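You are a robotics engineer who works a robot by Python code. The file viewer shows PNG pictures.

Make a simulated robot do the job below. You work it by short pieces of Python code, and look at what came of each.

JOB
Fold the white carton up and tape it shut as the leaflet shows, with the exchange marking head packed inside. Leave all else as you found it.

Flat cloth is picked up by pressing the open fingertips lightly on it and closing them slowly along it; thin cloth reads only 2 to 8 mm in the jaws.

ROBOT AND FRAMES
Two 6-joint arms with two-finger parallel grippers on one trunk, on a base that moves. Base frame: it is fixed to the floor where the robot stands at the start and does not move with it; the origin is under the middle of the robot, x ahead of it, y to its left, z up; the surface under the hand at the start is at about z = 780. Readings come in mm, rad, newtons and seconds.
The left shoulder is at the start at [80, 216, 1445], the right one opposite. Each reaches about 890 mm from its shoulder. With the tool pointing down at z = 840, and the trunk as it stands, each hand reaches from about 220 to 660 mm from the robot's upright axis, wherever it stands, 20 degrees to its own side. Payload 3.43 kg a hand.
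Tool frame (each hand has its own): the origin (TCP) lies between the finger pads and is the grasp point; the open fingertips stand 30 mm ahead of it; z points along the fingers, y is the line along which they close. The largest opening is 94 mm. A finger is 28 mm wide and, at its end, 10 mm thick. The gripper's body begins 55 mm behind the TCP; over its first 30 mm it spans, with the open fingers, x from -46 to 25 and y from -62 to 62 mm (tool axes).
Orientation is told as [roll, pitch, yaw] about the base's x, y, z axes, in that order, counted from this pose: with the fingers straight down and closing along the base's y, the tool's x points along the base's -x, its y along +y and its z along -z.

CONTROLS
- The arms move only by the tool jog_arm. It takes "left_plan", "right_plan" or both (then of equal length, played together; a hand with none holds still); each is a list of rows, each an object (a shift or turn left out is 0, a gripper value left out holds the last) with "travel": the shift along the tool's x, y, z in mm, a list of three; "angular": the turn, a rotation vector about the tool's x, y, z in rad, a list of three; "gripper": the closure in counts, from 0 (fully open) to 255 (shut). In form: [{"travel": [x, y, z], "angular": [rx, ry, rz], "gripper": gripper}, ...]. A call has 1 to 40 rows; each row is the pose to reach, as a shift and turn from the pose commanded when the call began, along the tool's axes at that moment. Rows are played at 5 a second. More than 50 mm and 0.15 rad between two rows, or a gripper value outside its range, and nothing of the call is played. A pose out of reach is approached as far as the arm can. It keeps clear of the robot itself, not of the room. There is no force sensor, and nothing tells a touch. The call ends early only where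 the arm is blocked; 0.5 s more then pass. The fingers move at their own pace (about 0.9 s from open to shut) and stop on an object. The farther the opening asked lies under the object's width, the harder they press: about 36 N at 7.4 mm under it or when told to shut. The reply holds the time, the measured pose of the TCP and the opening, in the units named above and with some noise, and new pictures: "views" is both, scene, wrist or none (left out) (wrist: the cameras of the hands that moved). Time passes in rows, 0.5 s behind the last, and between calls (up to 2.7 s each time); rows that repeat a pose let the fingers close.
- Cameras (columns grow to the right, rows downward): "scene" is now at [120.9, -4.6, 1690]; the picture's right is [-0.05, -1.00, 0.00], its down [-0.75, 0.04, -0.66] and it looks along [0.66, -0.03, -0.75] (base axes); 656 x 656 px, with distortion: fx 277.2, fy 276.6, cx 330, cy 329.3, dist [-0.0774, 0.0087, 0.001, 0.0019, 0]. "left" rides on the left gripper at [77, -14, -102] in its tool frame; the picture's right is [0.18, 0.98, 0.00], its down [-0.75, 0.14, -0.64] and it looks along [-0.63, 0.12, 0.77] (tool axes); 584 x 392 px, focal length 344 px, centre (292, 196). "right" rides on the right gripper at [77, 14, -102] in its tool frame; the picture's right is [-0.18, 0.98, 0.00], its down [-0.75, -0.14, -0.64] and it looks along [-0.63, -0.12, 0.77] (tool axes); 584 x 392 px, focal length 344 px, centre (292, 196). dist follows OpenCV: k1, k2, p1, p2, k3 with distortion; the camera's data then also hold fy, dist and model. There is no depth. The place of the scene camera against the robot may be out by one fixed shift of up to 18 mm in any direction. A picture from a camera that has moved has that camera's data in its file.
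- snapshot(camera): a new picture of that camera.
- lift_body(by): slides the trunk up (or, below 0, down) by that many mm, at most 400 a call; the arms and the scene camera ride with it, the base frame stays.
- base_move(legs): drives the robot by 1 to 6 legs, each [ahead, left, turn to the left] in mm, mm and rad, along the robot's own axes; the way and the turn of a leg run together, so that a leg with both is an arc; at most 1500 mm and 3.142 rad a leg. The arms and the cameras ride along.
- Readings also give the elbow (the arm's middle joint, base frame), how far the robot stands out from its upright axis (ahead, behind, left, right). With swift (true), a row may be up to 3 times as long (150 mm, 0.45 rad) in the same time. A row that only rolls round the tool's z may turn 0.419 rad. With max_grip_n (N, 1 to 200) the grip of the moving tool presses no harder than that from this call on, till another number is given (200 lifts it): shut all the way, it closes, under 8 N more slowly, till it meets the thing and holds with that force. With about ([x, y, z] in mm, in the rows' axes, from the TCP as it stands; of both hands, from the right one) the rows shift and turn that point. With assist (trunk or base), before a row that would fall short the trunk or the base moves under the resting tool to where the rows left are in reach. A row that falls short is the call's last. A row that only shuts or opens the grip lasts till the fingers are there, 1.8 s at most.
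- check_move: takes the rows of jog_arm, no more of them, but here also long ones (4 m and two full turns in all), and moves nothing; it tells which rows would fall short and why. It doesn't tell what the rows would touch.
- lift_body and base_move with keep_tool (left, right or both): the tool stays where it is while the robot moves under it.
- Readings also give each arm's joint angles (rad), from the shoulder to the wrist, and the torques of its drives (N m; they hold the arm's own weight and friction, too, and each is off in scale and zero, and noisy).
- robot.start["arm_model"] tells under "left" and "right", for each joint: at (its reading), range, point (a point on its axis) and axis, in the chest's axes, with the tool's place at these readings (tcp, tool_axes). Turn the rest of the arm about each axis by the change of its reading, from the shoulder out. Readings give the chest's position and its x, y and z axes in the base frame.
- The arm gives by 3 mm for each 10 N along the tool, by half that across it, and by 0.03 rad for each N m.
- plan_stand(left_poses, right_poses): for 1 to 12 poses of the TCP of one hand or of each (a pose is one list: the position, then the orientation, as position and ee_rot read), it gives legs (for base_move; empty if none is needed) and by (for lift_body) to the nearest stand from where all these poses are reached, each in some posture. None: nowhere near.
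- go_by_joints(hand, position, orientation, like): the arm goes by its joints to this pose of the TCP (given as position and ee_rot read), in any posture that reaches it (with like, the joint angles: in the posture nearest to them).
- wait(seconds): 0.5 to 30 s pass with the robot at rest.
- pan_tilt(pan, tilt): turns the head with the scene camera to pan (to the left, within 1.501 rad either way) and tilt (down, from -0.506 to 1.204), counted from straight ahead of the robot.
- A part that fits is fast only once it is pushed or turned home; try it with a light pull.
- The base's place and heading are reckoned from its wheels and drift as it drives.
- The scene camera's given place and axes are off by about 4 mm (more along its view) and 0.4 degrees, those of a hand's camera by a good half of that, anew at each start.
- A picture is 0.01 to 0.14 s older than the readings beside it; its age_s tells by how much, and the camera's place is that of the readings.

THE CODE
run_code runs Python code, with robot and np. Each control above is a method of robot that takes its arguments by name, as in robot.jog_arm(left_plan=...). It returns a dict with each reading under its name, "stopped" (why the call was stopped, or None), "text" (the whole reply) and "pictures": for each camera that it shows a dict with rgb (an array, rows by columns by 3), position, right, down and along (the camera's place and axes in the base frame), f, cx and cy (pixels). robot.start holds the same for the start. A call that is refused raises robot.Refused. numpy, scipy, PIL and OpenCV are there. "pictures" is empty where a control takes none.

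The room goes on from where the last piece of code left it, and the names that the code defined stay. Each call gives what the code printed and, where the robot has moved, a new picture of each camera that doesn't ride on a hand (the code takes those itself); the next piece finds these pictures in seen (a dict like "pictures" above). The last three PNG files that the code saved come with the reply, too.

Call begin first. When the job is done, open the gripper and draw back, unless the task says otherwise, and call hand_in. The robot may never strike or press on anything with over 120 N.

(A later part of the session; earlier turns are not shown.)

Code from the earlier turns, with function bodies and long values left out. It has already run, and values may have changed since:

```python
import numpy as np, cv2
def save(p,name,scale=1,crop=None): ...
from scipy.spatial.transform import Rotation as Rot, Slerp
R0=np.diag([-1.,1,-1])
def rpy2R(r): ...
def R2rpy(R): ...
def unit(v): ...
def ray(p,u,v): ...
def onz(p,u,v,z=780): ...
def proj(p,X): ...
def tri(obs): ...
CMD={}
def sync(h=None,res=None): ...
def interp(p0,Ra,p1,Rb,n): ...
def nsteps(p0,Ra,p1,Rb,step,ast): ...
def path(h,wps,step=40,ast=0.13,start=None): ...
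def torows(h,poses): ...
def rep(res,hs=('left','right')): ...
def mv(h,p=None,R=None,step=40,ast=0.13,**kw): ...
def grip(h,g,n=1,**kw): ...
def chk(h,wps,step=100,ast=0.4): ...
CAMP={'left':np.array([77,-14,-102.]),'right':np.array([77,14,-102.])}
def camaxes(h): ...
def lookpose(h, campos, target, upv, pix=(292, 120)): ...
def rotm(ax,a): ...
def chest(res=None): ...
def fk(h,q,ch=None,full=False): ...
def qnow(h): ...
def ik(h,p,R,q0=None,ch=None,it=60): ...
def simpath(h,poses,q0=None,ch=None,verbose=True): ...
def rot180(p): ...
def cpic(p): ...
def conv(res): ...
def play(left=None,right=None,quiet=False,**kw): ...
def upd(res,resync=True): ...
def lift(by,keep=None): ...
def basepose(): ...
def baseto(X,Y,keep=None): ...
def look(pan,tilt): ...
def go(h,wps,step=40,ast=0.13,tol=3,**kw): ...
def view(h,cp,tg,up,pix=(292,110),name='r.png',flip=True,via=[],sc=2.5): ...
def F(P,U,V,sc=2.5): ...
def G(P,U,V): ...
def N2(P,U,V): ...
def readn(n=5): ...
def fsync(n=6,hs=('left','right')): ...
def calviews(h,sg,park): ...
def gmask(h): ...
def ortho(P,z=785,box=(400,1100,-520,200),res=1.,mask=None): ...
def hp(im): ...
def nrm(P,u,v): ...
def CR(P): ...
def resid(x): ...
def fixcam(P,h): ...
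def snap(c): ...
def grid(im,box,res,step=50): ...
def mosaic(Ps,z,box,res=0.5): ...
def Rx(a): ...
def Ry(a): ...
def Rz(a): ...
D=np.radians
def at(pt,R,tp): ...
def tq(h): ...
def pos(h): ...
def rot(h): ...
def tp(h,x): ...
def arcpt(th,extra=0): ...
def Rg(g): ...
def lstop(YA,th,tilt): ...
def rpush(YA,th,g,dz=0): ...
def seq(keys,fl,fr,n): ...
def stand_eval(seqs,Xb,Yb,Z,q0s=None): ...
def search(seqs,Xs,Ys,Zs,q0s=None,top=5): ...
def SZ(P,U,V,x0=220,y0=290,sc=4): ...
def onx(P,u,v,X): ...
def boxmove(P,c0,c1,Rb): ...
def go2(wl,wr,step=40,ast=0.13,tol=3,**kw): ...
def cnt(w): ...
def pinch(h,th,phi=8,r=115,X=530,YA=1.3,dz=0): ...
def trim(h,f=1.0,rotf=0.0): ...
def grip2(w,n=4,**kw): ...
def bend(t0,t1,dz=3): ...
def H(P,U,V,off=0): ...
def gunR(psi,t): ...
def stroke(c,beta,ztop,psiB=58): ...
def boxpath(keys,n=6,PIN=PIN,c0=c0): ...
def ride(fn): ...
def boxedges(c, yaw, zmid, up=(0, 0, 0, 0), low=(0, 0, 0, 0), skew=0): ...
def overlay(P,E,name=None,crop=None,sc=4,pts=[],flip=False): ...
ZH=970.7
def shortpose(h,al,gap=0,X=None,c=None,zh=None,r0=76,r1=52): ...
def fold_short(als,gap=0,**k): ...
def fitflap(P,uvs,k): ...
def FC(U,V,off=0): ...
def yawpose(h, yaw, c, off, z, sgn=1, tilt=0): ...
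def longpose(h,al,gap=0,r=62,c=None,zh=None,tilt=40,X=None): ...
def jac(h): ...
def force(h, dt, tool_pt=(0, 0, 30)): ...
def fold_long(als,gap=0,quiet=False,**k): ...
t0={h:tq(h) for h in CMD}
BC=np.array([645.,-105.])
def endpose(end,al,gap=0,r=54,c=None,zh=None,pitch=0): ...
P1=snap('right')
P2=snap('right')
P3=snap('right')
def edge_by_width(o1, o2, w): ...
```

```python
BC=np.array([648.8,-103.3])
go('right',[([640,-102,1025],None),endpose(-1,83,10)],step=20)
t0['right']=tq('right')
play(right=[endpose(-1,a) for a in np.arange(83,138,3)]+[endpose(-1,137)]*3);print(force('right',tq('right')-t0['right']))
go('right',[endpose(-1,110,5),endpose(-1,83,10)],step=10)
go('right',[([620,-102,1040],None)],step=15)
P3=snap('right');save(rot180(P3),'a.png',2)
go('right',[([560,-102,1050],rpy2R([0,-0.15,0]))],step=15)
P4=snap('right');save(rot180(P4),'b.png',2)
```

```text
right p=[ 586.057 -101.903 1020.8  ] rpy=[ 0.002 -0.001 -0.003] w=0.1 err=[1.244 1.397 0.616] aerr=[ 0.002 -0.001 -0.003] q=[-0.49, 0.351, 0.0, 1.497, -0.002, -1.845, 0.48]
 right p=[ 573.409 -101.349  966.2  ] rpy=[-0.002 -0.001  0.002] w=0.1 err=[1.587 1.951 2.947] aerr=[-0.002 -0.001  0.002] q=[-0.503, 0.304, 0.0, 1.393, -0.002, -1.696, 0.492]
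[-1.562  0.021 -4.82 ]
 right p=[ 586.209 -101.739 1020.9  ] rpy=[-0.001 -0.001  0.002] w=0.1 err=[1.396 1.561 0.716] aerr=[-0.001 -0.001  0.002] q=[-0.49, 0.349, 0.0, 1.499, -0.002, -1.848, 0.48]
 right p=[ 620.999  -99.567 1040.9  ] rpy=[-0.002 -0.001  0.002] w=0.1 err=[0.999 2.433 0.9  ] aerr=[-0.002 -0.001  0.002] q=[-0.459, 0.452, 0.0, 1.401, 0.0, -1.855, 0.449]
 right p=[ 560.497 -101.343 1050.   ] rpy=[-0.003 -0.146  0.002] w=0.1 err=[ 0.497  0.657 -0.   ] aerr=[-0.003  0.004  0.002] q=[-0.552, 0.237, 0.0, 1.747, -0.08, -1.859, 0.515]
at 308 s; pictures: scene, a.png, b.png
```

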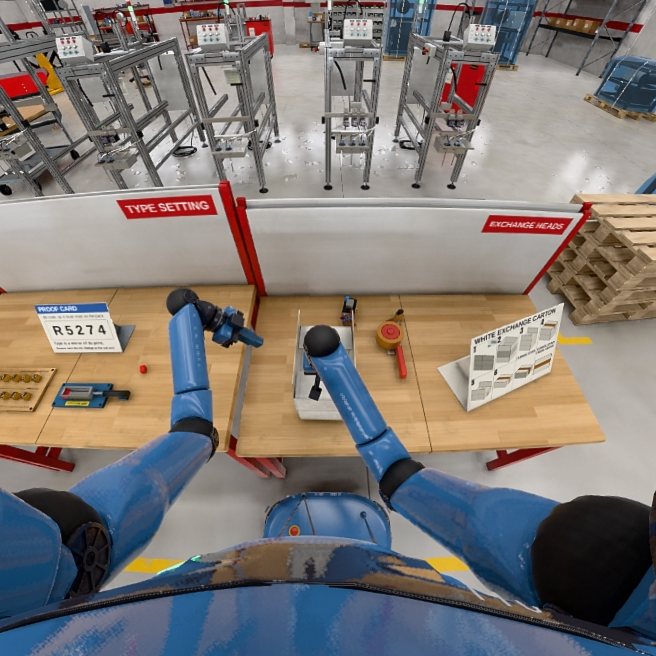

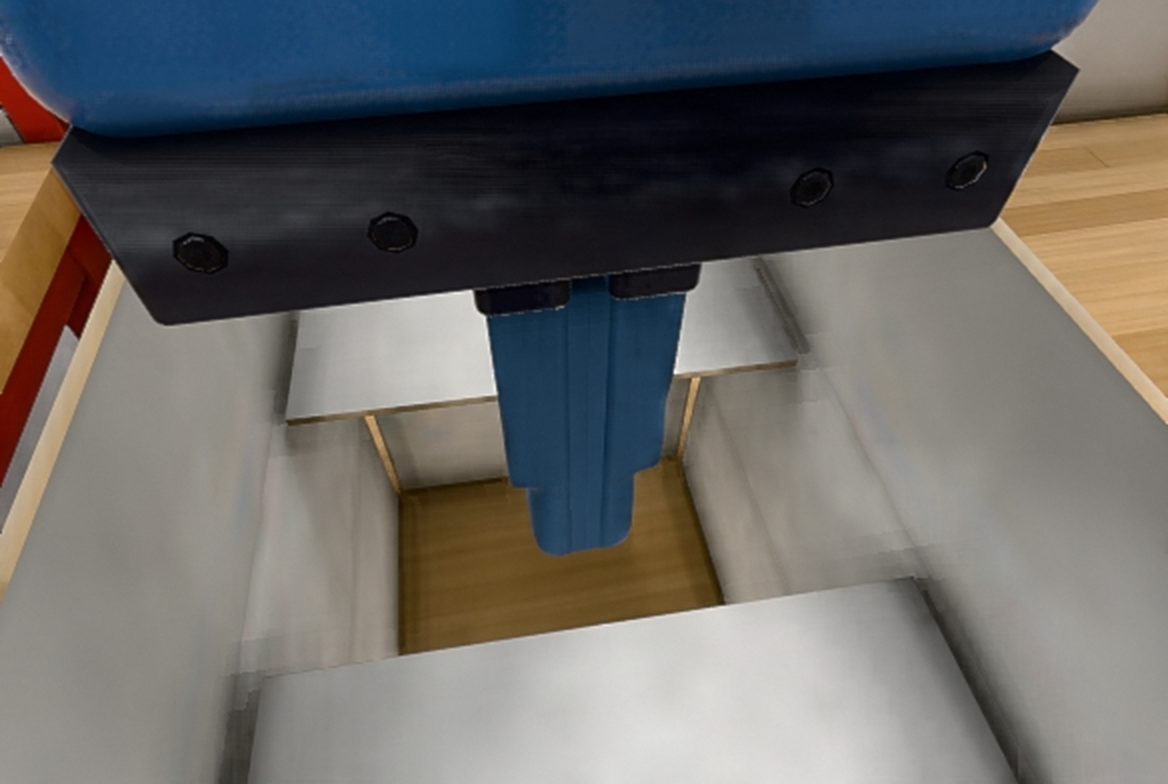

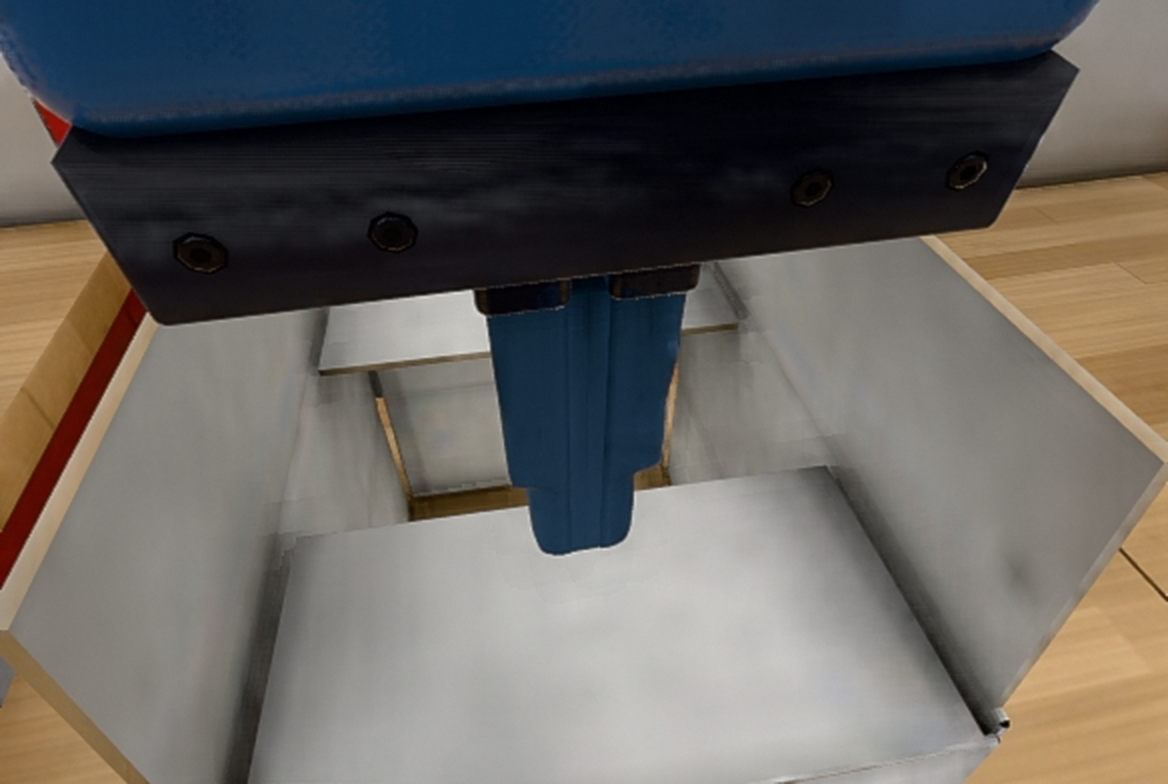

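```python
print('near flap',tri([G(P3,263,678),G(P4,294,538)]),tri([G(P3,911,578),G(P4,826,466)]))
print('far flap',tri([G(P3,286,420),G(P4,318,372)]),tri([G(P3,797,360),G(P4,738,324)]))
go('right',[([560,-102,1120],rpy2R([0,-0.5,0])),([600,-280,1120],rpy2R([0,-0.45,0]))],step=25,quiet=True)
Sx=snap('scene');overlay(Sx,boxedges([644,-104],-0.01,922.2,(90,90,3,3)),'a.png',(270,300,380,430),7)
```

```text
near flap (array([607.529, -19.148, 968.688]), [1.07926262862045, 1.0792626286205502]) (array([ 602.582, -191.742,  969.853]), [0.11907028057365839, 0.11907028057384832])
far flap (array([691.505, -17.239, 967.061]), [0.804073994009512, 0.804073994009611]) (array([ 683.822, -190.389,  970.882]), [0.5887463490699754, 0.5887463490701473])
at 311 s; pictures: scene, a.png
```

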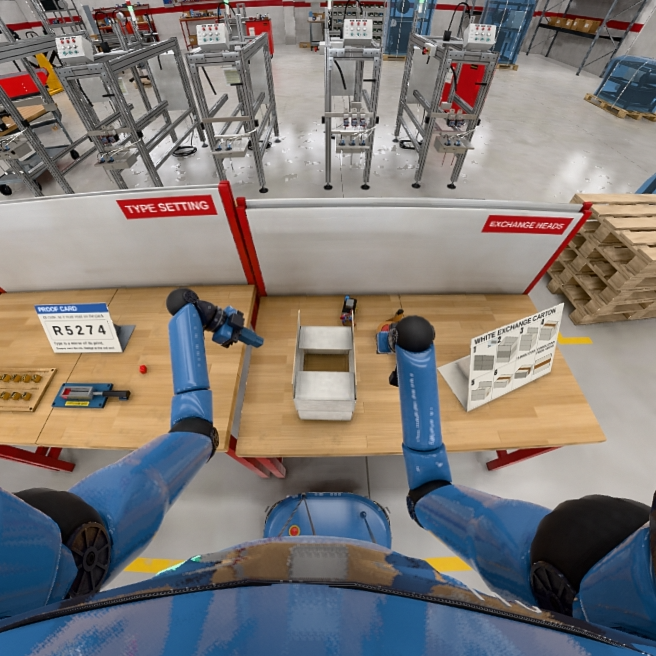

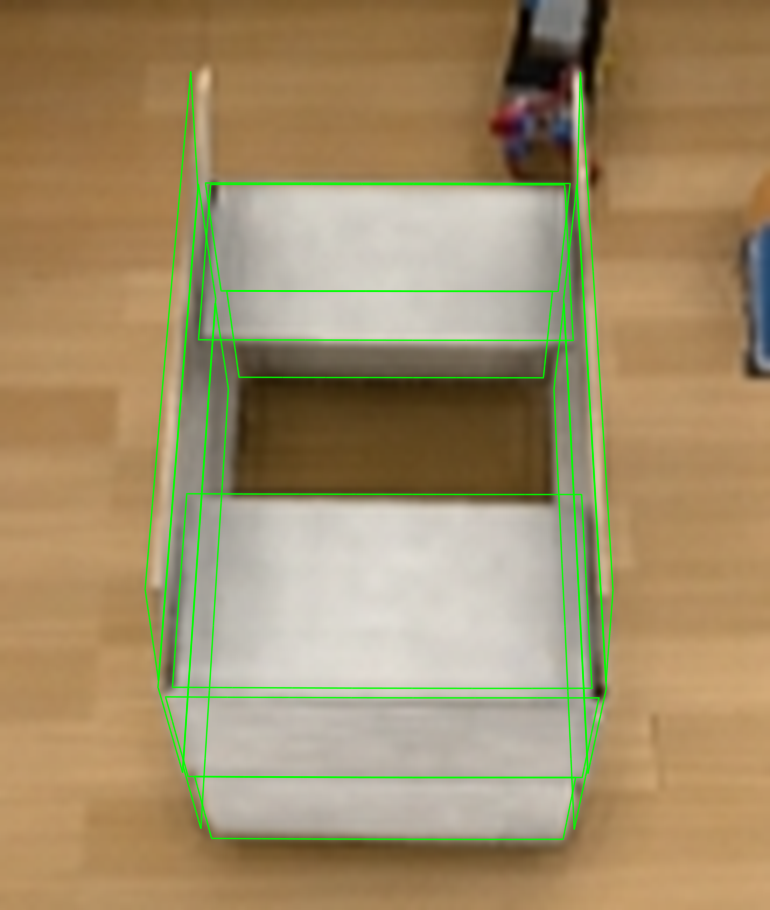

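```python
BC=np.array([646.,-105.]);trim('left',0.5);trim('right',0.5)
go2([longpose('left',0,50)],[longpose('right',0,50)],step=25,quiet=True)
go2([longpose('left',0,4)],[longpose('right',0,4)],step=10)
t0={h:tq(h) for h in CMD}
for als in ([3,6,9],[12,15,18],[21,24,27],np.arange(30,46,3),np.arange(48,64,3),np.arange(66,80,3),[82,84],[86,88],[90],[92]):
    fold_long(als,quiet=True);fs=[force(h,tq(h)-t0[h]) for h in ('left','right')]
    print(als[-1],fs,[pos(h)-CMD[h][0] for h in ('left','right')])
    if max(np.linalg.norm(f) for f in fs)>9: break
PL=snap('left');PR=snap('right');E=boxedges(BC,0,922.2,(90,90,90,90))
save(np.hstack([overlay(PL,E,crop=(0,0,584,290),sc=1.5,flip=True),overlay(PR,E,crop=(0,0,584,290),sc=1.5,flip=True)]),'a.png')
save(snap('scene'),'b.png',6,(260,300,390,430))
```

```text
left p=[ 645.01    23.108 1058.2  ] rpy=[-0.011 -0.696 -1.564] w=0.3 err=[-0.99   1.1   -0.481] aerr=[ 0.002  0.008 -0.   ] q=[0.099, 0.363, 0.0, 1.445, 0.717, -1.813, -1.477]
 right p=[ 645.24  -231.796 1059.4  ] rpy=[-0.003 -0.697  1.575] w=0.1 err=[-0.76   0.213  0.719] aerr=[-0.001 -0.002  0.002] q=[0.077, 0.372, 0.0, 1.436, 0.719, -1.808, -1.484]
9 [array([-0.014, -1.538,  0.599]), array([ 0.084,  2.971, -0.632])] [array([ 0.534,  1.674, -1.724]), array([-0.292, -0.316, -0.224])]
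18 [array([-0.443, -3.081,  1.676]), array([ 0.367,  5.482, -0.608])] [array([ 0.287,  1.668, -1.066]), array([-0.959, -2.022, -0.166])]
27 [array([ 0.017, -4.895,  1.6  ]), array([ 0.793,  7.569, -0.906])] [array([ 1.047,  2.383, -1.469]), array([ 0.548, -2.459, -0.469])]
45 [array([-0.36 , -5.092, -0.431]), array([ 1.229,  6.303, -1.829])] [array([ 0.063,  3.138, -0.306]), array([ 0.186, -0.324,  0.194])]
63 [array([-0.531, -7.436, -4.329]), array([ 1.6  ,  9.217, -5.118])] [array([0.615, 3.741, 2.792]), array([ 0.234, -1.726,  2.692])]
at 322 s; pictures: scene, a.png, b.png
```

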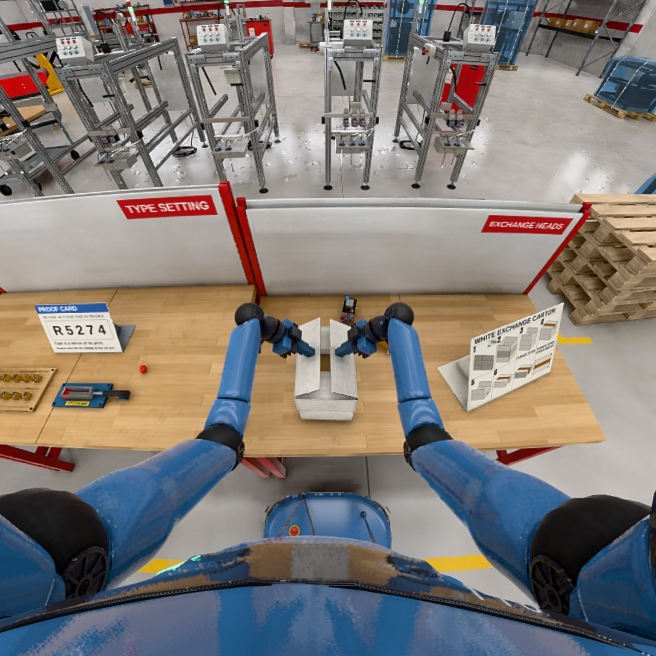

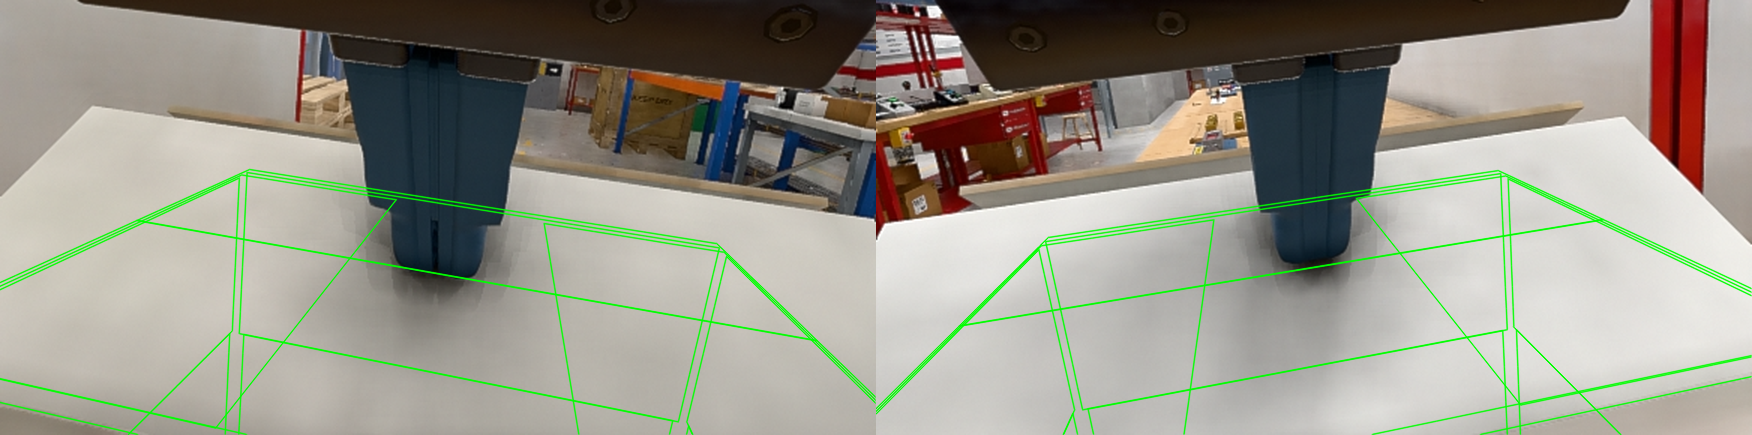

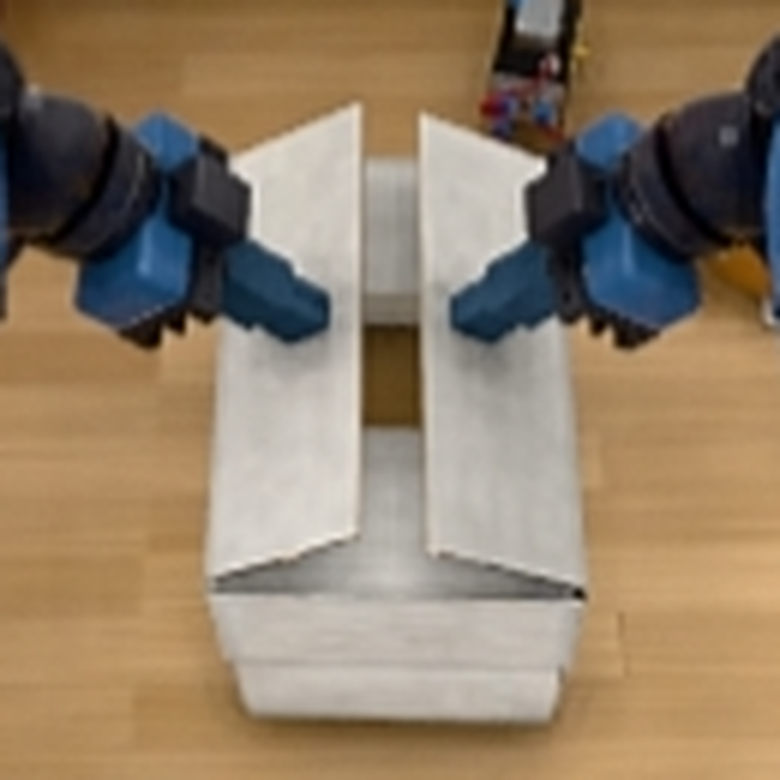

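```python
fold_long([55,45,35],quiet=True);fold_long([30],gap=12,quiet=True)
PL=snap('left');PR=snap('right')
fold_long([30],gap=10,r=68,quiet=True);t0={h:tq(h) for h in CMD}
for als in (np.arange(33,64,3),np.arange(66,80,3),[82,84],[86,88],[90],[92],[94]):
    fold_long(als,r=68,gap=1,quiet=True);fs=[force(h,tq(h)-t0[h]) for h in ('left','right')]
    print(als[-1],fs,[pos(h)-CMD[h][0] for h in ('left','right')])
    if max(np.linalg.norm(f) for f in fs)>13: break
PL=snap('left');PR=snap('right');E=boxedges(BC,0,922.2,(90,90,90,90))
save(np.hstack([overlay(PL,E,crop=(0,0,584,290),sc=1.5,flip=True),overlay(PR,E,crop=(0,0,584,290),sc=1.5,flip=True)]),'a.png')
save(snap('scene'),'b.png',6,(260,300,390,430))
```

```text
63 [array([-0.708, -4.517, -3.93 ]), array([ 0.767,  6.317, -4.851])] [array([0.297, 2.164, 0.677]), array([-0.687, -0.831,  2.377])]
78 [array([ 0.404, -6.569, -4.97 ]), array([-0.954,  6.503, -4.616])] [array([0.433, 3.162, 0.839]), array([-0.396, -1.432,  3.639])]
84 [array([-0.821, -5.119, -4.548]), array([ 0.506,  5.793, -5.275])] [array([-0.792,  1.74 ,  1.347]), array([-0.574, -0.539,  2.647])]
88 [array([-0.747, -4.985, -4.638]), array([ 0.017,  4.314, -4.318])] [array([-0.888,  2.895,  2.234]), array([-0.797, -2.434,  2.434])]
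90 [array([-0.404, -4.605, -4.72 ]), array([ 0.207,  4.635, -4.432])] [array([0.029, 2.589, 1.92 ]), array([-0.775, -1.048,  2.92 ])]
92 [array([-0.379, -4.198, -4.568]), array([ 0.004,  5.087, -5.467])] [array([-0.523,  2.55 ,  1.632]), array([-0.279, -1.201,  3.332])]
94 [array([-0.572, -3.94 , -4.379]), array([ 0.156,  4.179, -5.404])] [array([-0.727,  3.289, -0.03 ]), array([-0.436,  0.04 ,  2.37 ])]
at 331 s; pictures: scene, a.png, b.png
```

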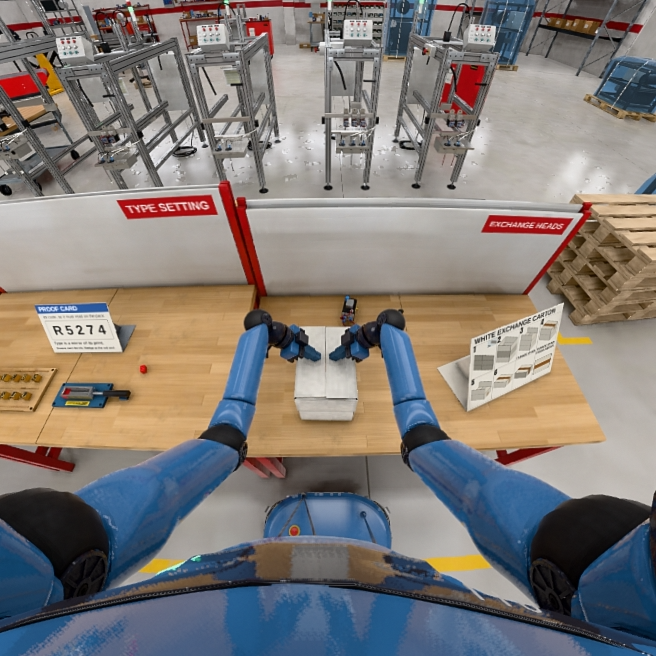

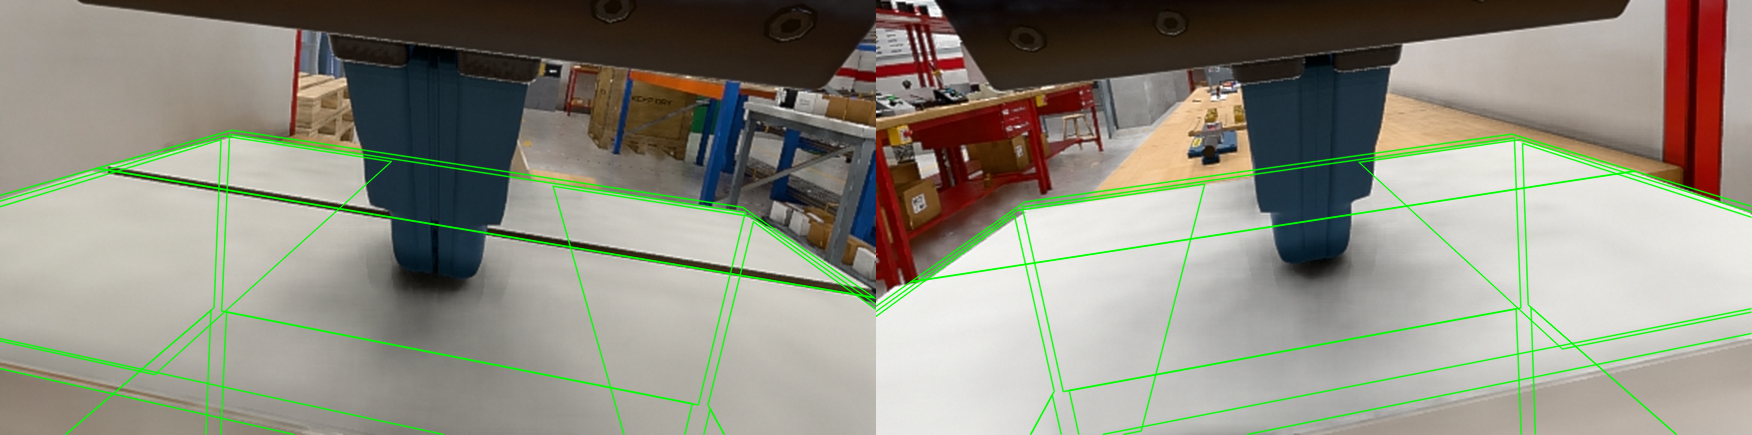

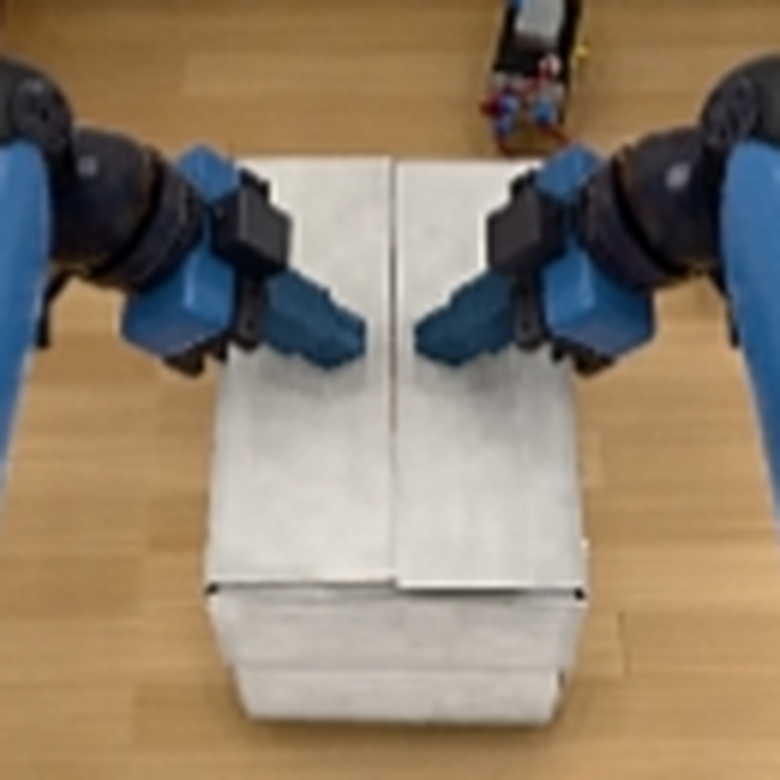

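```python
for a in (96,98,100,102,104,106):
    fold_long([a],r=68,gap=1,quiet=True);fs=[force(h,tq(h)-t0[h]) for h in ('left','right')]
    print(a,fs,[np.round(tp(h,[14,0,30])[2],1) for h in ('left','right')])
    if max(abs(f[2]) for f in fs)>9.5: break
PL=snap('left');PR=snap('right');E=boxedges(BC,0,922.2,(90,90,90,90))
save(np.hstack([overlay(PL,E,crop=(0,0,584,290),sc=1.5,flip=True),overlay(PR,E,crop=(0,0,584,290),sc=1.5,flip=True)]),'a.png')
save(snap('scene'),'b.png',6,(260,300,390,430))
```

```text
96 [array([-0.138, -3.409, -7.244]), array([-0.383,  3.008, -4.568])] [np.float64(972.5), np.float64(974.0)]
98 [array([ -0.048,  -3.549, -10.863]), array([-0.416,  3.976, -6.583])] [np.float64(972.4), np.float64(973.9)]
at 332 s; pictures: scene, a.png, b.png
```

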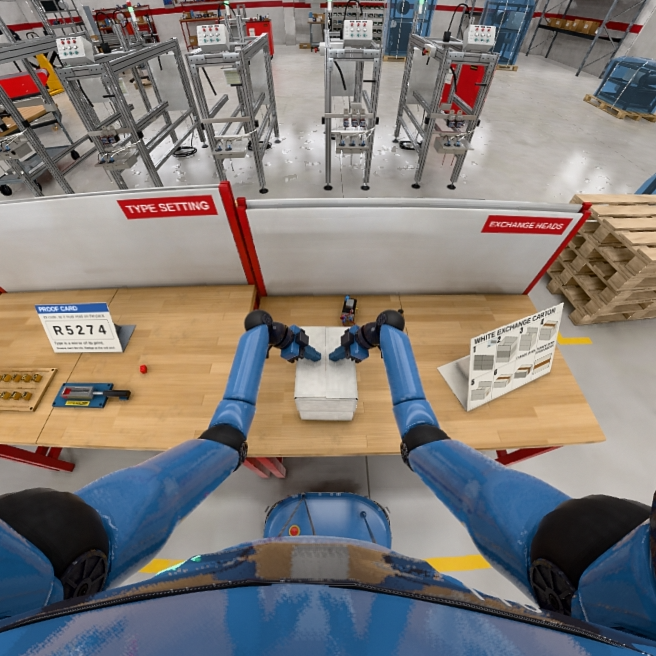

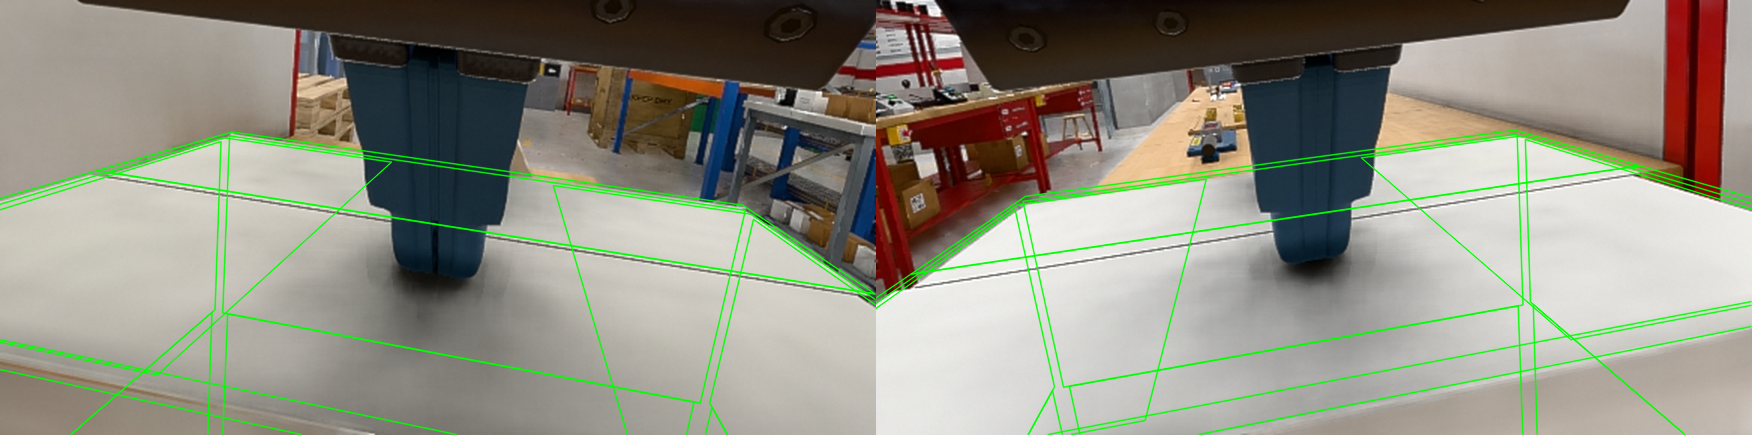

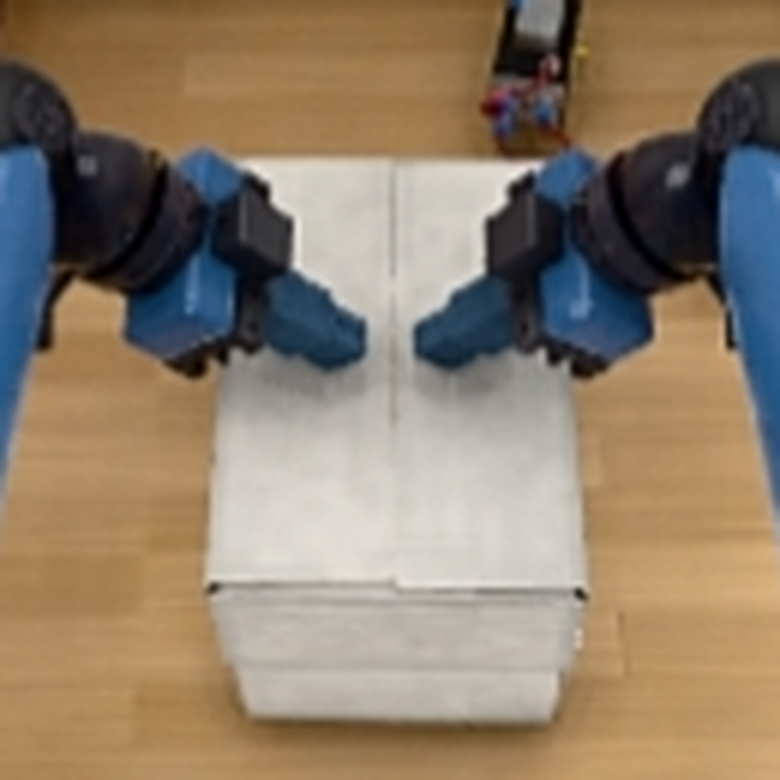

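```python
fold_long([92,85,78,70,62,54,46],r=68,gap=1,quiet=True);fold_long([40],r=68,gap=25,quiet=True)
go2([(CMD['left'][0]+[0,80,30],None)],[(CMD['right'][0]+[0,-80,30],None)],quiet=True)
robot.wait(seconds=2)
Sx=snap('scene');overlay(Sx,boxedges(BC,0,921,(90,90,52,52)),'a.png',(270,300,380,430),7)
```

```text
at 338 s; pictures: scene, a.png
```

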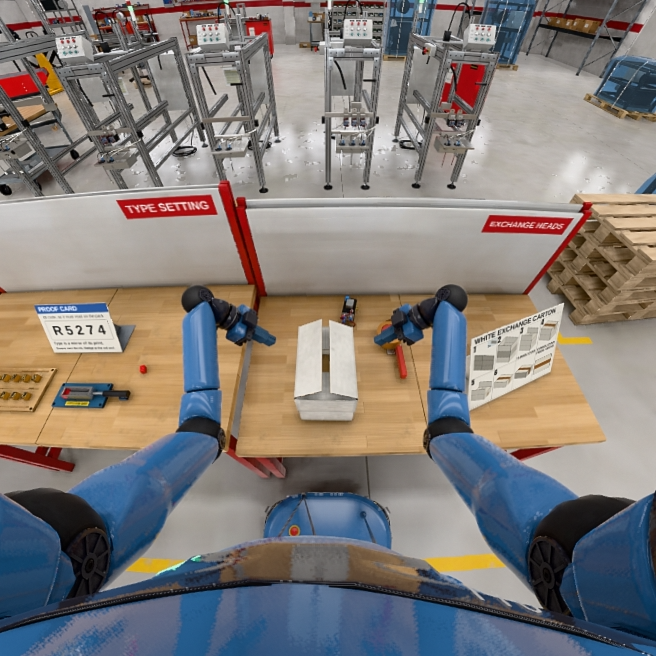

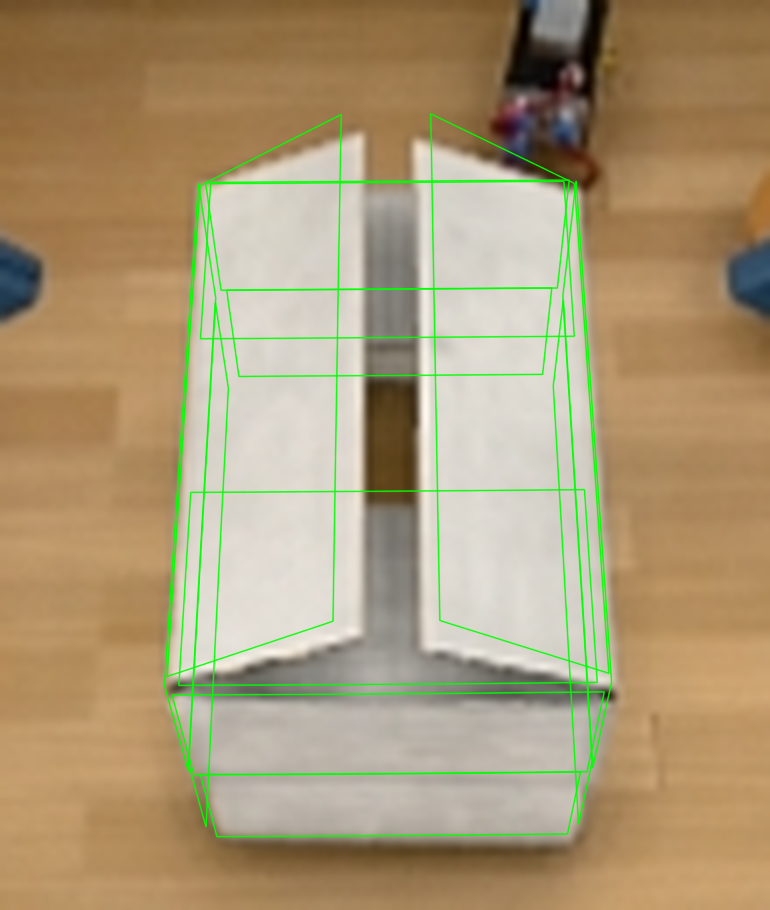

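```python
go2([([620,130,1130],Rz(D(-45))@rpy2R([0,-0.5,0]))],[([680,-330,1080],rpy2R([0,-0.35,0]))],quiet=True)
ride(lambda:baseto(120,-190))
go('left',[([620,130,1130],None)],quiet=True);go('right',[([720,-391,1000],rpy2R([0,-0.2,0]))],quiet=True)
lift(-130,'both')
grip('right',cnt(55),n=3,quiet=True,max_grip_n=200)
go('right',[([740,-391,930],R0)],quiet=True);G1=snap('right')
go('right',[([772,-391.5,880],R0)]);G2=snap('right')
GUNP=[[791,-381,827],[791,-402,827],[664,-402,827],[664,-381,827]]
def circ(c,r,R=np.eye(3),n=24): return [np.array(c)+R@np.array([r*np.cos(a),r*np.sin(a),0]) for a in np.arange(n)*2*np.pi/n]
E=[GUNP,circ([850,-363.4,835],52),circ([956.8,-422.4,837],11)]
save(np.hstack([overlay(P,E,crop=(0,0,584,290),sc=1.5,flip=True) for P in (G1,G2)]),'a.png')
```

```text
chest [ 126.827 -195.595 1502.3  ] heading -0.011999999999999955
STOPPED None ['left hand out of reach, approached as far as the arm can: row 1']
chest [ 124.28  -191.105 1493.5  ] heading -0.009999999999999953
right: n=2 worst=19.9 margin=0.50 jump=0.33 qend=[-0.038  0.696  0.536  0.    -1.224  0.028]
Traceback (most recent call last):
  File "code67", line 8, in <module>
    go('right',[([772,-391.5,880],R0)]);G2=snap('right')
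    ~~^^^^^^^^^^^^^^^^^^^^^^^^^^^^^^^^^
  File "code12", line 5, in go
    simpath(h,pp);raise RuntimeError('not reachable')
                  ^^^^^^^^^^^^^^^^^^^^^^^^^^^^^^^^^^^
RuntimeError: not reachable
at 349 s; pictures: scene
```

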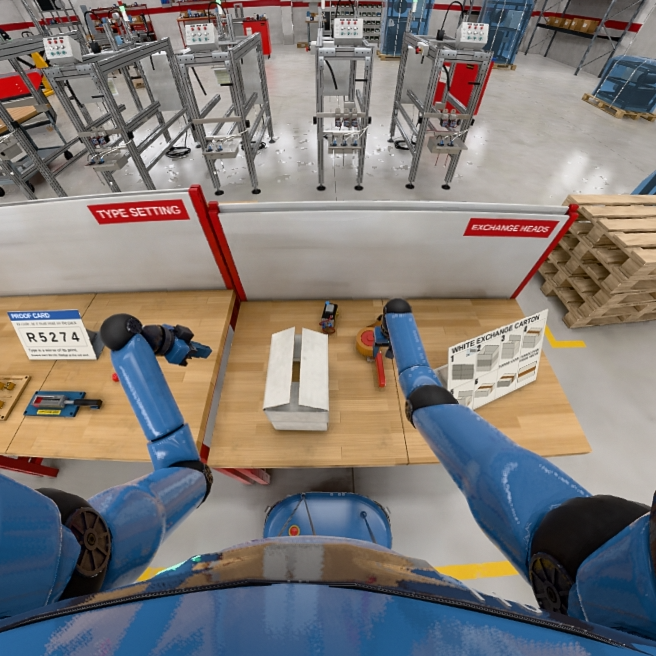

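```python
go('left',[([660,120,1100],rpy2R([0,-0.9,0]))],quiet=True)
lift(-140,'both')
go('right',[([772,-391.5,880],R0)]);G2=snap('right')
GUNP=[[791,-381,827],[791,-402,827],[664,-402,827],[664,-381,827]]
def circ(c,r,R=np.eye(3),n=24): return [np.array(c)+R@np.array([r*np.cos(a),r*np.sin(a),0]) for a in np.arange(n)*2*np.pi/n]
E=[GUNP,circ([850,-363.4,835],52),circ([956.8,-422.4,837],11)]
save(np.hstack([overlay(P,E,crop=(0,0,584,290),sc=1.5,flip=True) for P in (G1,G2)]),'a.png')
```

```text
chest [ 123.791 -189.922 1353.2  ] heading -0.009999999999999953
 right p=[ 773.561 -393.25   879.4  ] rpy=[-0.005  0.001  0.004] w=54.9 err=[ 1.561 -1.75  -0.6  ] aerr=[-0.005  0.001  0.004] q=[-0.035, 0.66, 0.0, 1.009, -0.005, -1.67, 0.021]
at 355 s; pictures: scene, a.png
```

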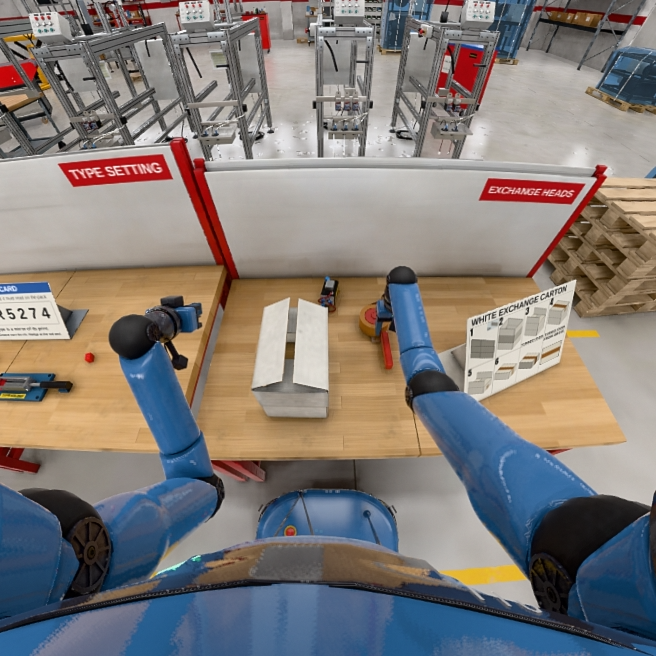

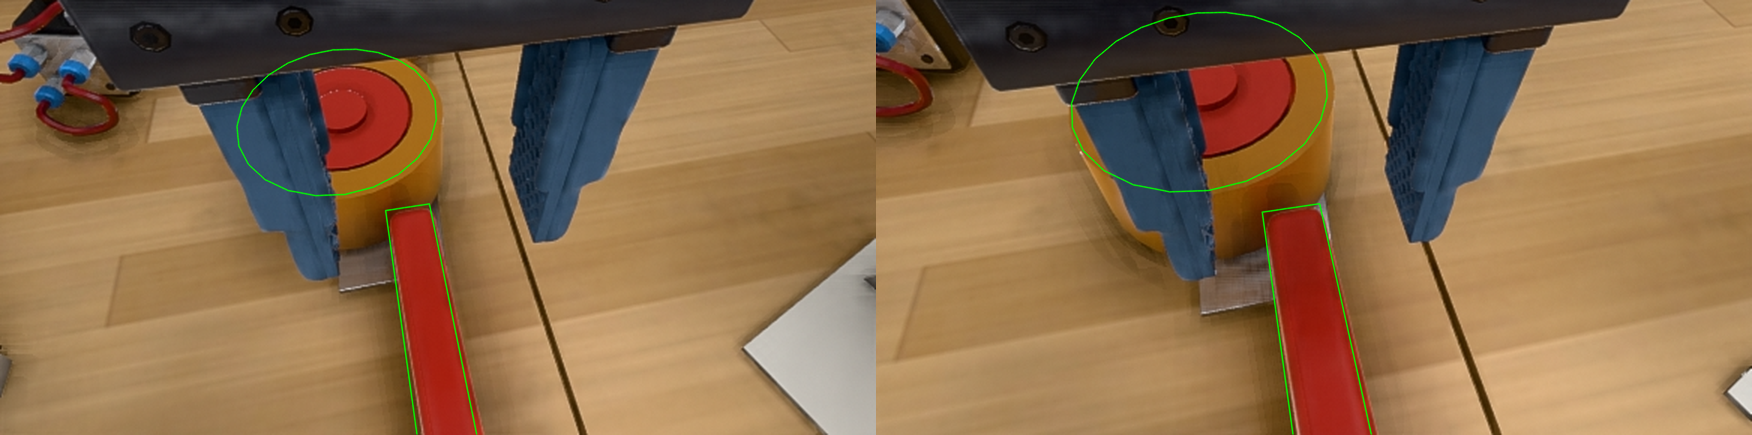

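```python
trim('right',0.7)
go('right',[([770,-393,840],R0),([770,-393,819],R0)],step=12,quiet=True);tfree=tq('right')
grip('right',255,n=6);GRASP=(pos('right'),rot('right'));Ga=snap('right')
go('right',[([770,-393,860],R0)],step=6);Gb=snap('right')
print(tq('right')-tfree)
go('right',[([760,-393,900],R0)],step=10);robot.wait(seconds=2);Gc=snap('right')
save(np.hstack([rot180(P)[100:,100:484] for P in (Ga,Gb,Gc)]),'a.png',1.5)
```

```text
right p=[ 769.688 -392.957  820.5  ] rpy=[-0.004  0.003  0.006] w=26.3 err=[-0.312  0.043  1.5  ] aerr=[-0.004  0.003  0.006] q=[-0.037, 0.679, 0.0, 0.785, -0.005, -1.463, 0.023]
 right p=[ 768.341 -393.294  860.2  ] rpy=[-0.002 -0.001 -0.006] w=26.3 err=[-1.659 -0.294  0.2  ] aerr=[-0.002 -0.001 -0.006] q=[-0.035, 0.648, 0.0, 0.972, -0.002, -1.618, 0.03]
[-0.03  2.95  1.99  0.1   0.15  0.01]
 right p=[ 758.396 -393.11   899.3  ] rpy=[-0.002 -0.001 -0.006] w=26.3 err=[-1.604 -0.11  -0.7  ] aerr=[-0.002 -0.001 -0.006] q=[-0.037, 0.611, 0.0, 1.161, -0.002, -1.772, 0.031]
at 364 s; pictures: scene, a.png
```

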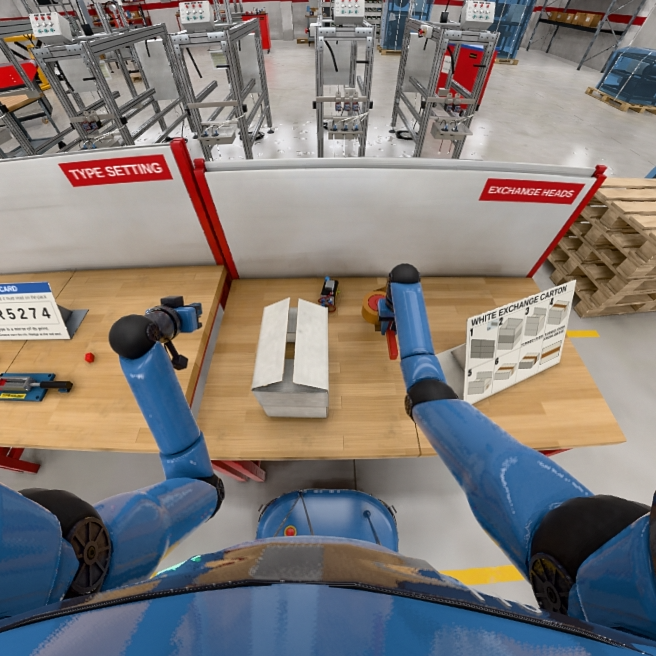

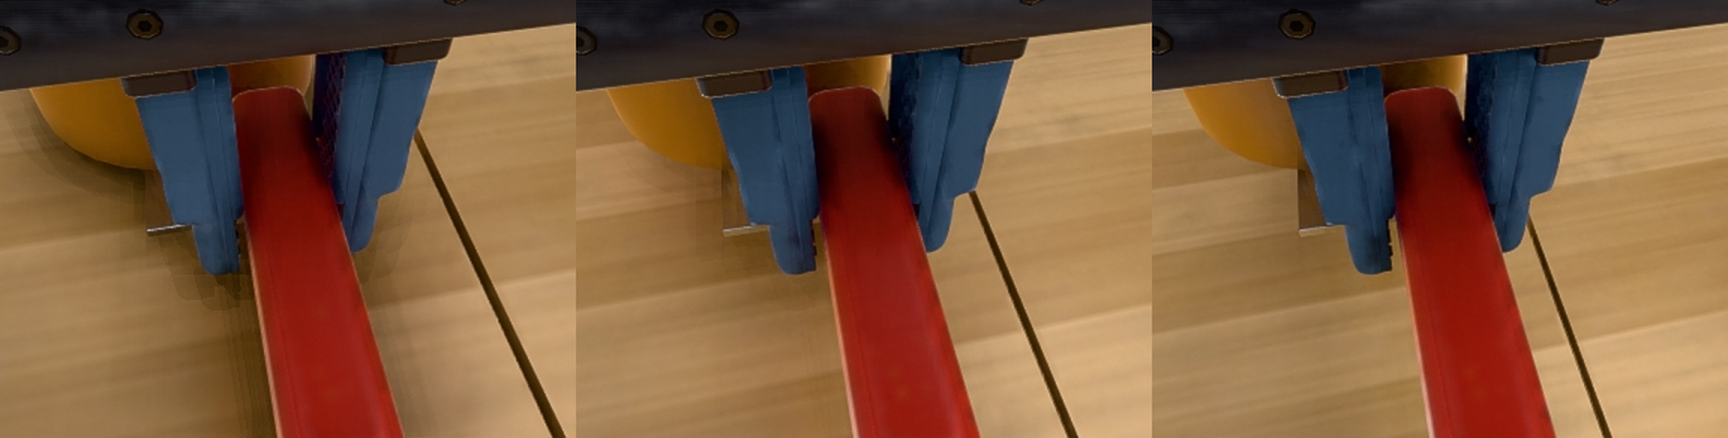

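```python
def totool(X,P=GRASP): return P[1].T@(np.array(X,float)-P[0])
ROL=totool([956.8,-423.9,811]);BLD=totool([944.5,-398.3,811]);RLC=totool([850,-364.9,811]);print(ROL,BLD,RLC)
def handspheres(h,w=0):
    S=[[x,y,z,20] for x in (-8,6) for y in (-42,0,42) for z in (-75,-110)]+[[-28,0,-72,19],list(CAMP[h])+[24],list(CAMP[h]*[0.55,0.55,1.2])+[14]]
    S+=[[x,sg*(w/2+r-1),z,r] for sg in (-1,1) for x in (-7,7) for z,r in ((23,7),(8,7),(-12,10),(-35,12))]
    return np.array(S,float)
def gunspheres():
    S=[list(RLC+[36*np.cos(a),36*np.sin(a),z])+[16] for a in np.arange(12)*np.pi/6 for z in (-11,12)]
    S+=[list(ROL+[0,0,z])+[11] for z in (-16,0,18)]+[list(BLD+[0,0,z])+[2] for z in (-24,0,26)]+[[x,0,9,16] for x in (20,50,75,92)]+[list((ROL+RLC)/2+[0,-10,22])+[10]]
    return np.array(S,float)
def armspheres(h,q,ch=None,w=0,gun=False):
    P,R,pts,axs=fk(h,q,ch,True);S=[]
    for a,b,r,n in ((pts[1],pts[2],62,5),(pts[2],pts[3],52,2),(pts[3],pts[4],46,5),(pts[4],P-R[:,2]*140,42,3)):
        S+=[list(a+(b-a)*t)+[r] for t in np.linspace(0,1,n)]
    T=handspheres(h,w)
    if gun: T=np.vstack([T,gunspheres()])
    return np.vstack([S,np.c_[T[:,:3]@R.T+P,T[:,3]]])
def sdist(A_,B_):
    d=np.linalg.norm(A_[:,None,:3]-B_[None,:,:3],axis=2)-A_[:,None,3]-B_[None,:,3];return d.min()
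def bdist(S,lo,hi,R=np.eye(3),c=np.zeros(3)):
    X=(S[:,:3]-c)@R;d=np.maximum(np.array(lo)-X,X-np.array(hi));return (np.linalg.norm(np.maximum(d,0),axis=1)+np.minimum(d.max(1),0)-S[:,3]).min()
OBS={'bench':([397,-1100,700],[1100,195,780.7]),'lbench':([385,210,770],[1100,1500,856]),'panel':([1095,-1100,700],[1150,1500,1280]),'leaflet':([500,-1000,780],[830,-585,1030]),'head':([915,-250,780],[1075,-165,875])}
def clear(h,poses,ch=None,w=0,gun=False,other=None,extra={},q0=None):
    r=simpath(h,poses,q0,ch,False);out={}
    for i,q in enumerate(r[3]):
        S=armspheres(h,q,ch,w,gun)
        for k,b in {**OBS,**extra}.items(): out[k]=min(out.get(k,(1e9,0)),(round(float(bdist(S,*b))),i))
        if other is not None: out['other']=min(out.get('other',(1e9,0)),(round(float(sdist(S,other))),i))
    print(h,f'n={len(poses)} worst={r[0]:.1f} margin={r[1]:.2f} jump={r[2]:.2f} min|q5|={min(abs(q[4]) for q in r[3]):.2f}',{k:v for k,v in out.items() if v[0]<70});return r
def cur(h,w=0,gun=False): return armspheres(h,qnow(h),None,w,gun)
TV=np.array([-1.,0,0])
CART={'carton':([BC[0]-133,BC[1]-93,780],[BC[0]+133,BC[1]+93,1022])}
pp=path('right',[([740,-393,1000],rpy2R([0,-0.35,0])),([700,-350,1130],rpy2R([0.5,-0.7,0.2])),([700,-290,1200],gunR(0,TV))])
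r=clear('right',pp,w=26,gun=True,other=cur('left'),extra=CART);print(np.array(r[3])[::4])
```

```text
[-186.95   -32.029    9.067] [-174.804   -6.356    9.001] [-80.507  27.611   9.148]
right n=28 worst=37.9 margin=0.00 jump=0.23 min|q5|=1.72 {'carton': (54, 27)}
[[-0.035  0.536  1.387 -0.003 -1.807  0.025]
 [ 0.02   0.414  1.898  0.225 -1.868 -0.038]
 [ 0.144  0.428  2.05   0.745 -1.88  -0.081]
 [ 0.145  0.56   1.886  0.918 -2.007  0.416]
 [ 0.157  0.638  1.714  1.147 -2.007  0.897]
 [ 0.168  0.654  1.588  1.376 -2.007  1.358]
 [ 0.172  0.608  1.552  1.568 -1.879  1.805]]
at 364 s; pictures: none, as the robot has not moved
```

```python
def jpath(h,goals,step=35,ast=0.12,q0=None):
    # goals: poses (or joint arrays); interpolates in joint space, returns poses
    q=ik(h,*CMD[h],qnow(h))[0] if q0 is None else q0;out=[];last=fk(h,q)
    for g in goals:
        if isinstance(g,np.ndarray) and g.shape==(6,): q1=g
        else:
            q1,e,a=ik(h,np.array(g[0],float),g[1],g[2] if len(g)>2 else q,None,150)
            if e>1 or a>0.01: print('ik fail',e,a,q1)
        for t in np.linspace(0,1,201)[1:]:
            P=fk(h,q+(q1-q)*t)
            if t==1 or np.linalg.norm(P[0]-last[0])>step or Rot.from_matrix(last[1].T@P[1]).magnitude()>ast: out.append(P);last=P
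        q=q1
    return out
pp=jpath('right',[([740,-393,1010],rpy2R([0,-0.35,0])),([700,-290,1230],gunR(0,TV),np.array([0.17,0.6,1.55,1.57,-1.88,1.8]))])
r=clear('right',pp,w=26,gun=True,other=cur('left'),extra=CART);print(np.array(r[3])[::4])
if r[0]<2: play(right=pp)
```

```text
right n=24 worst=0.0 margin=0.15 jump=0.19 min|q5|=1.71 {'carton': (53, 11)}
[[-0.036  0.56   1.353 -0.004 -1.795  0.024]
 [-0.028  0.455  1.751  0.074 -1.849  0.134]
 [ 0.012  0.48   1.726  0.411 -1.82   0.572]
 [ 0.053  0.506  1.701  0.748 -1.791  1.01 ]
 [ 0.094  0.532  1.676  1.086 -1.762  1.448]
 [ 0.135  0.557  1.65   1.423 -1.733  1.887]]
 right p=[ 700.406 -289.912 1229.9  ] rpy=[1.794 1.566 0.225] w=26.3 err=[ 0.406  0.088 -0.1  ] aerr=[ 0.001 -0.005  0.002] q=[0.164, 0.579, 0.0, 1.628, 1.677, -1.712, 2.208]
at 369 s; pictures: scene
```

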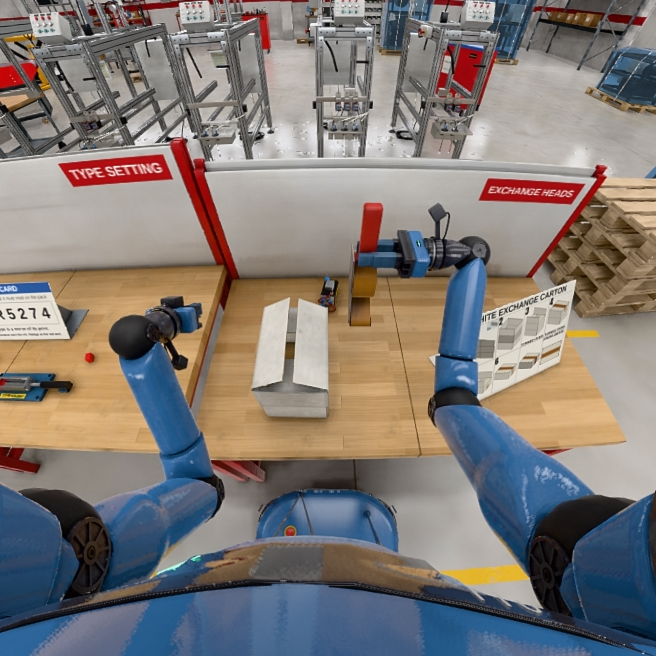

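```python
def gunedges(Pz=None):
    p,R=Pz or (pos('right'),rot('right'));E=[]
    for z in (-26,25): E.append(circ(p+R@(ROL+[0,0,z]),11,R))
    E.append(circ(p+R@(RLC+[0,0,-24]),52,R));E.append([p+R@(BLD+[0,0,z]) for z in (-26,25)]);return E
grip('left',0,n=3,quiet=True)
def tryview(h,cp,tg,up=[0,0,-1],pix=(292,100),via=[],extra={},other=None,w=94):
    p,R=lookpose(h,cp,tg,up,pix);pp=path(h,via+[(p,R)]);r=clear(h,pp,w=w,other=other,extra=extra)
    if r[0]<2 and r[2]<0.7: play(**{h:pp},quiet=True);return snap(h)
    print('not reachable',p)
V1=tryview('left',[620,0,1120],[690,-280,1075],extra=CART,other=cur('right',26,True))
if V1: overlay(V1,gunedges(),'a.png',sc=2,flip=True)
V2=tryview('left',[450,-130,1110],[675,-280,1060],extra=CART,other=cur('right',26,True))
if V2: overlay(V2,gunedges(),'b.png',sc=2,flip=True)
```

```text
left n=12 worst=0.0 margin=0.14 jump=0.08 min|q5|=1.60 {'carton': (37, 11)}
left n=6 worst=0.0 margin=0.03 jump=0.23 min|q5|=1.58 {'carton': (46, 0)}
at 376 s; pictures: scene, a.png, b.png
```

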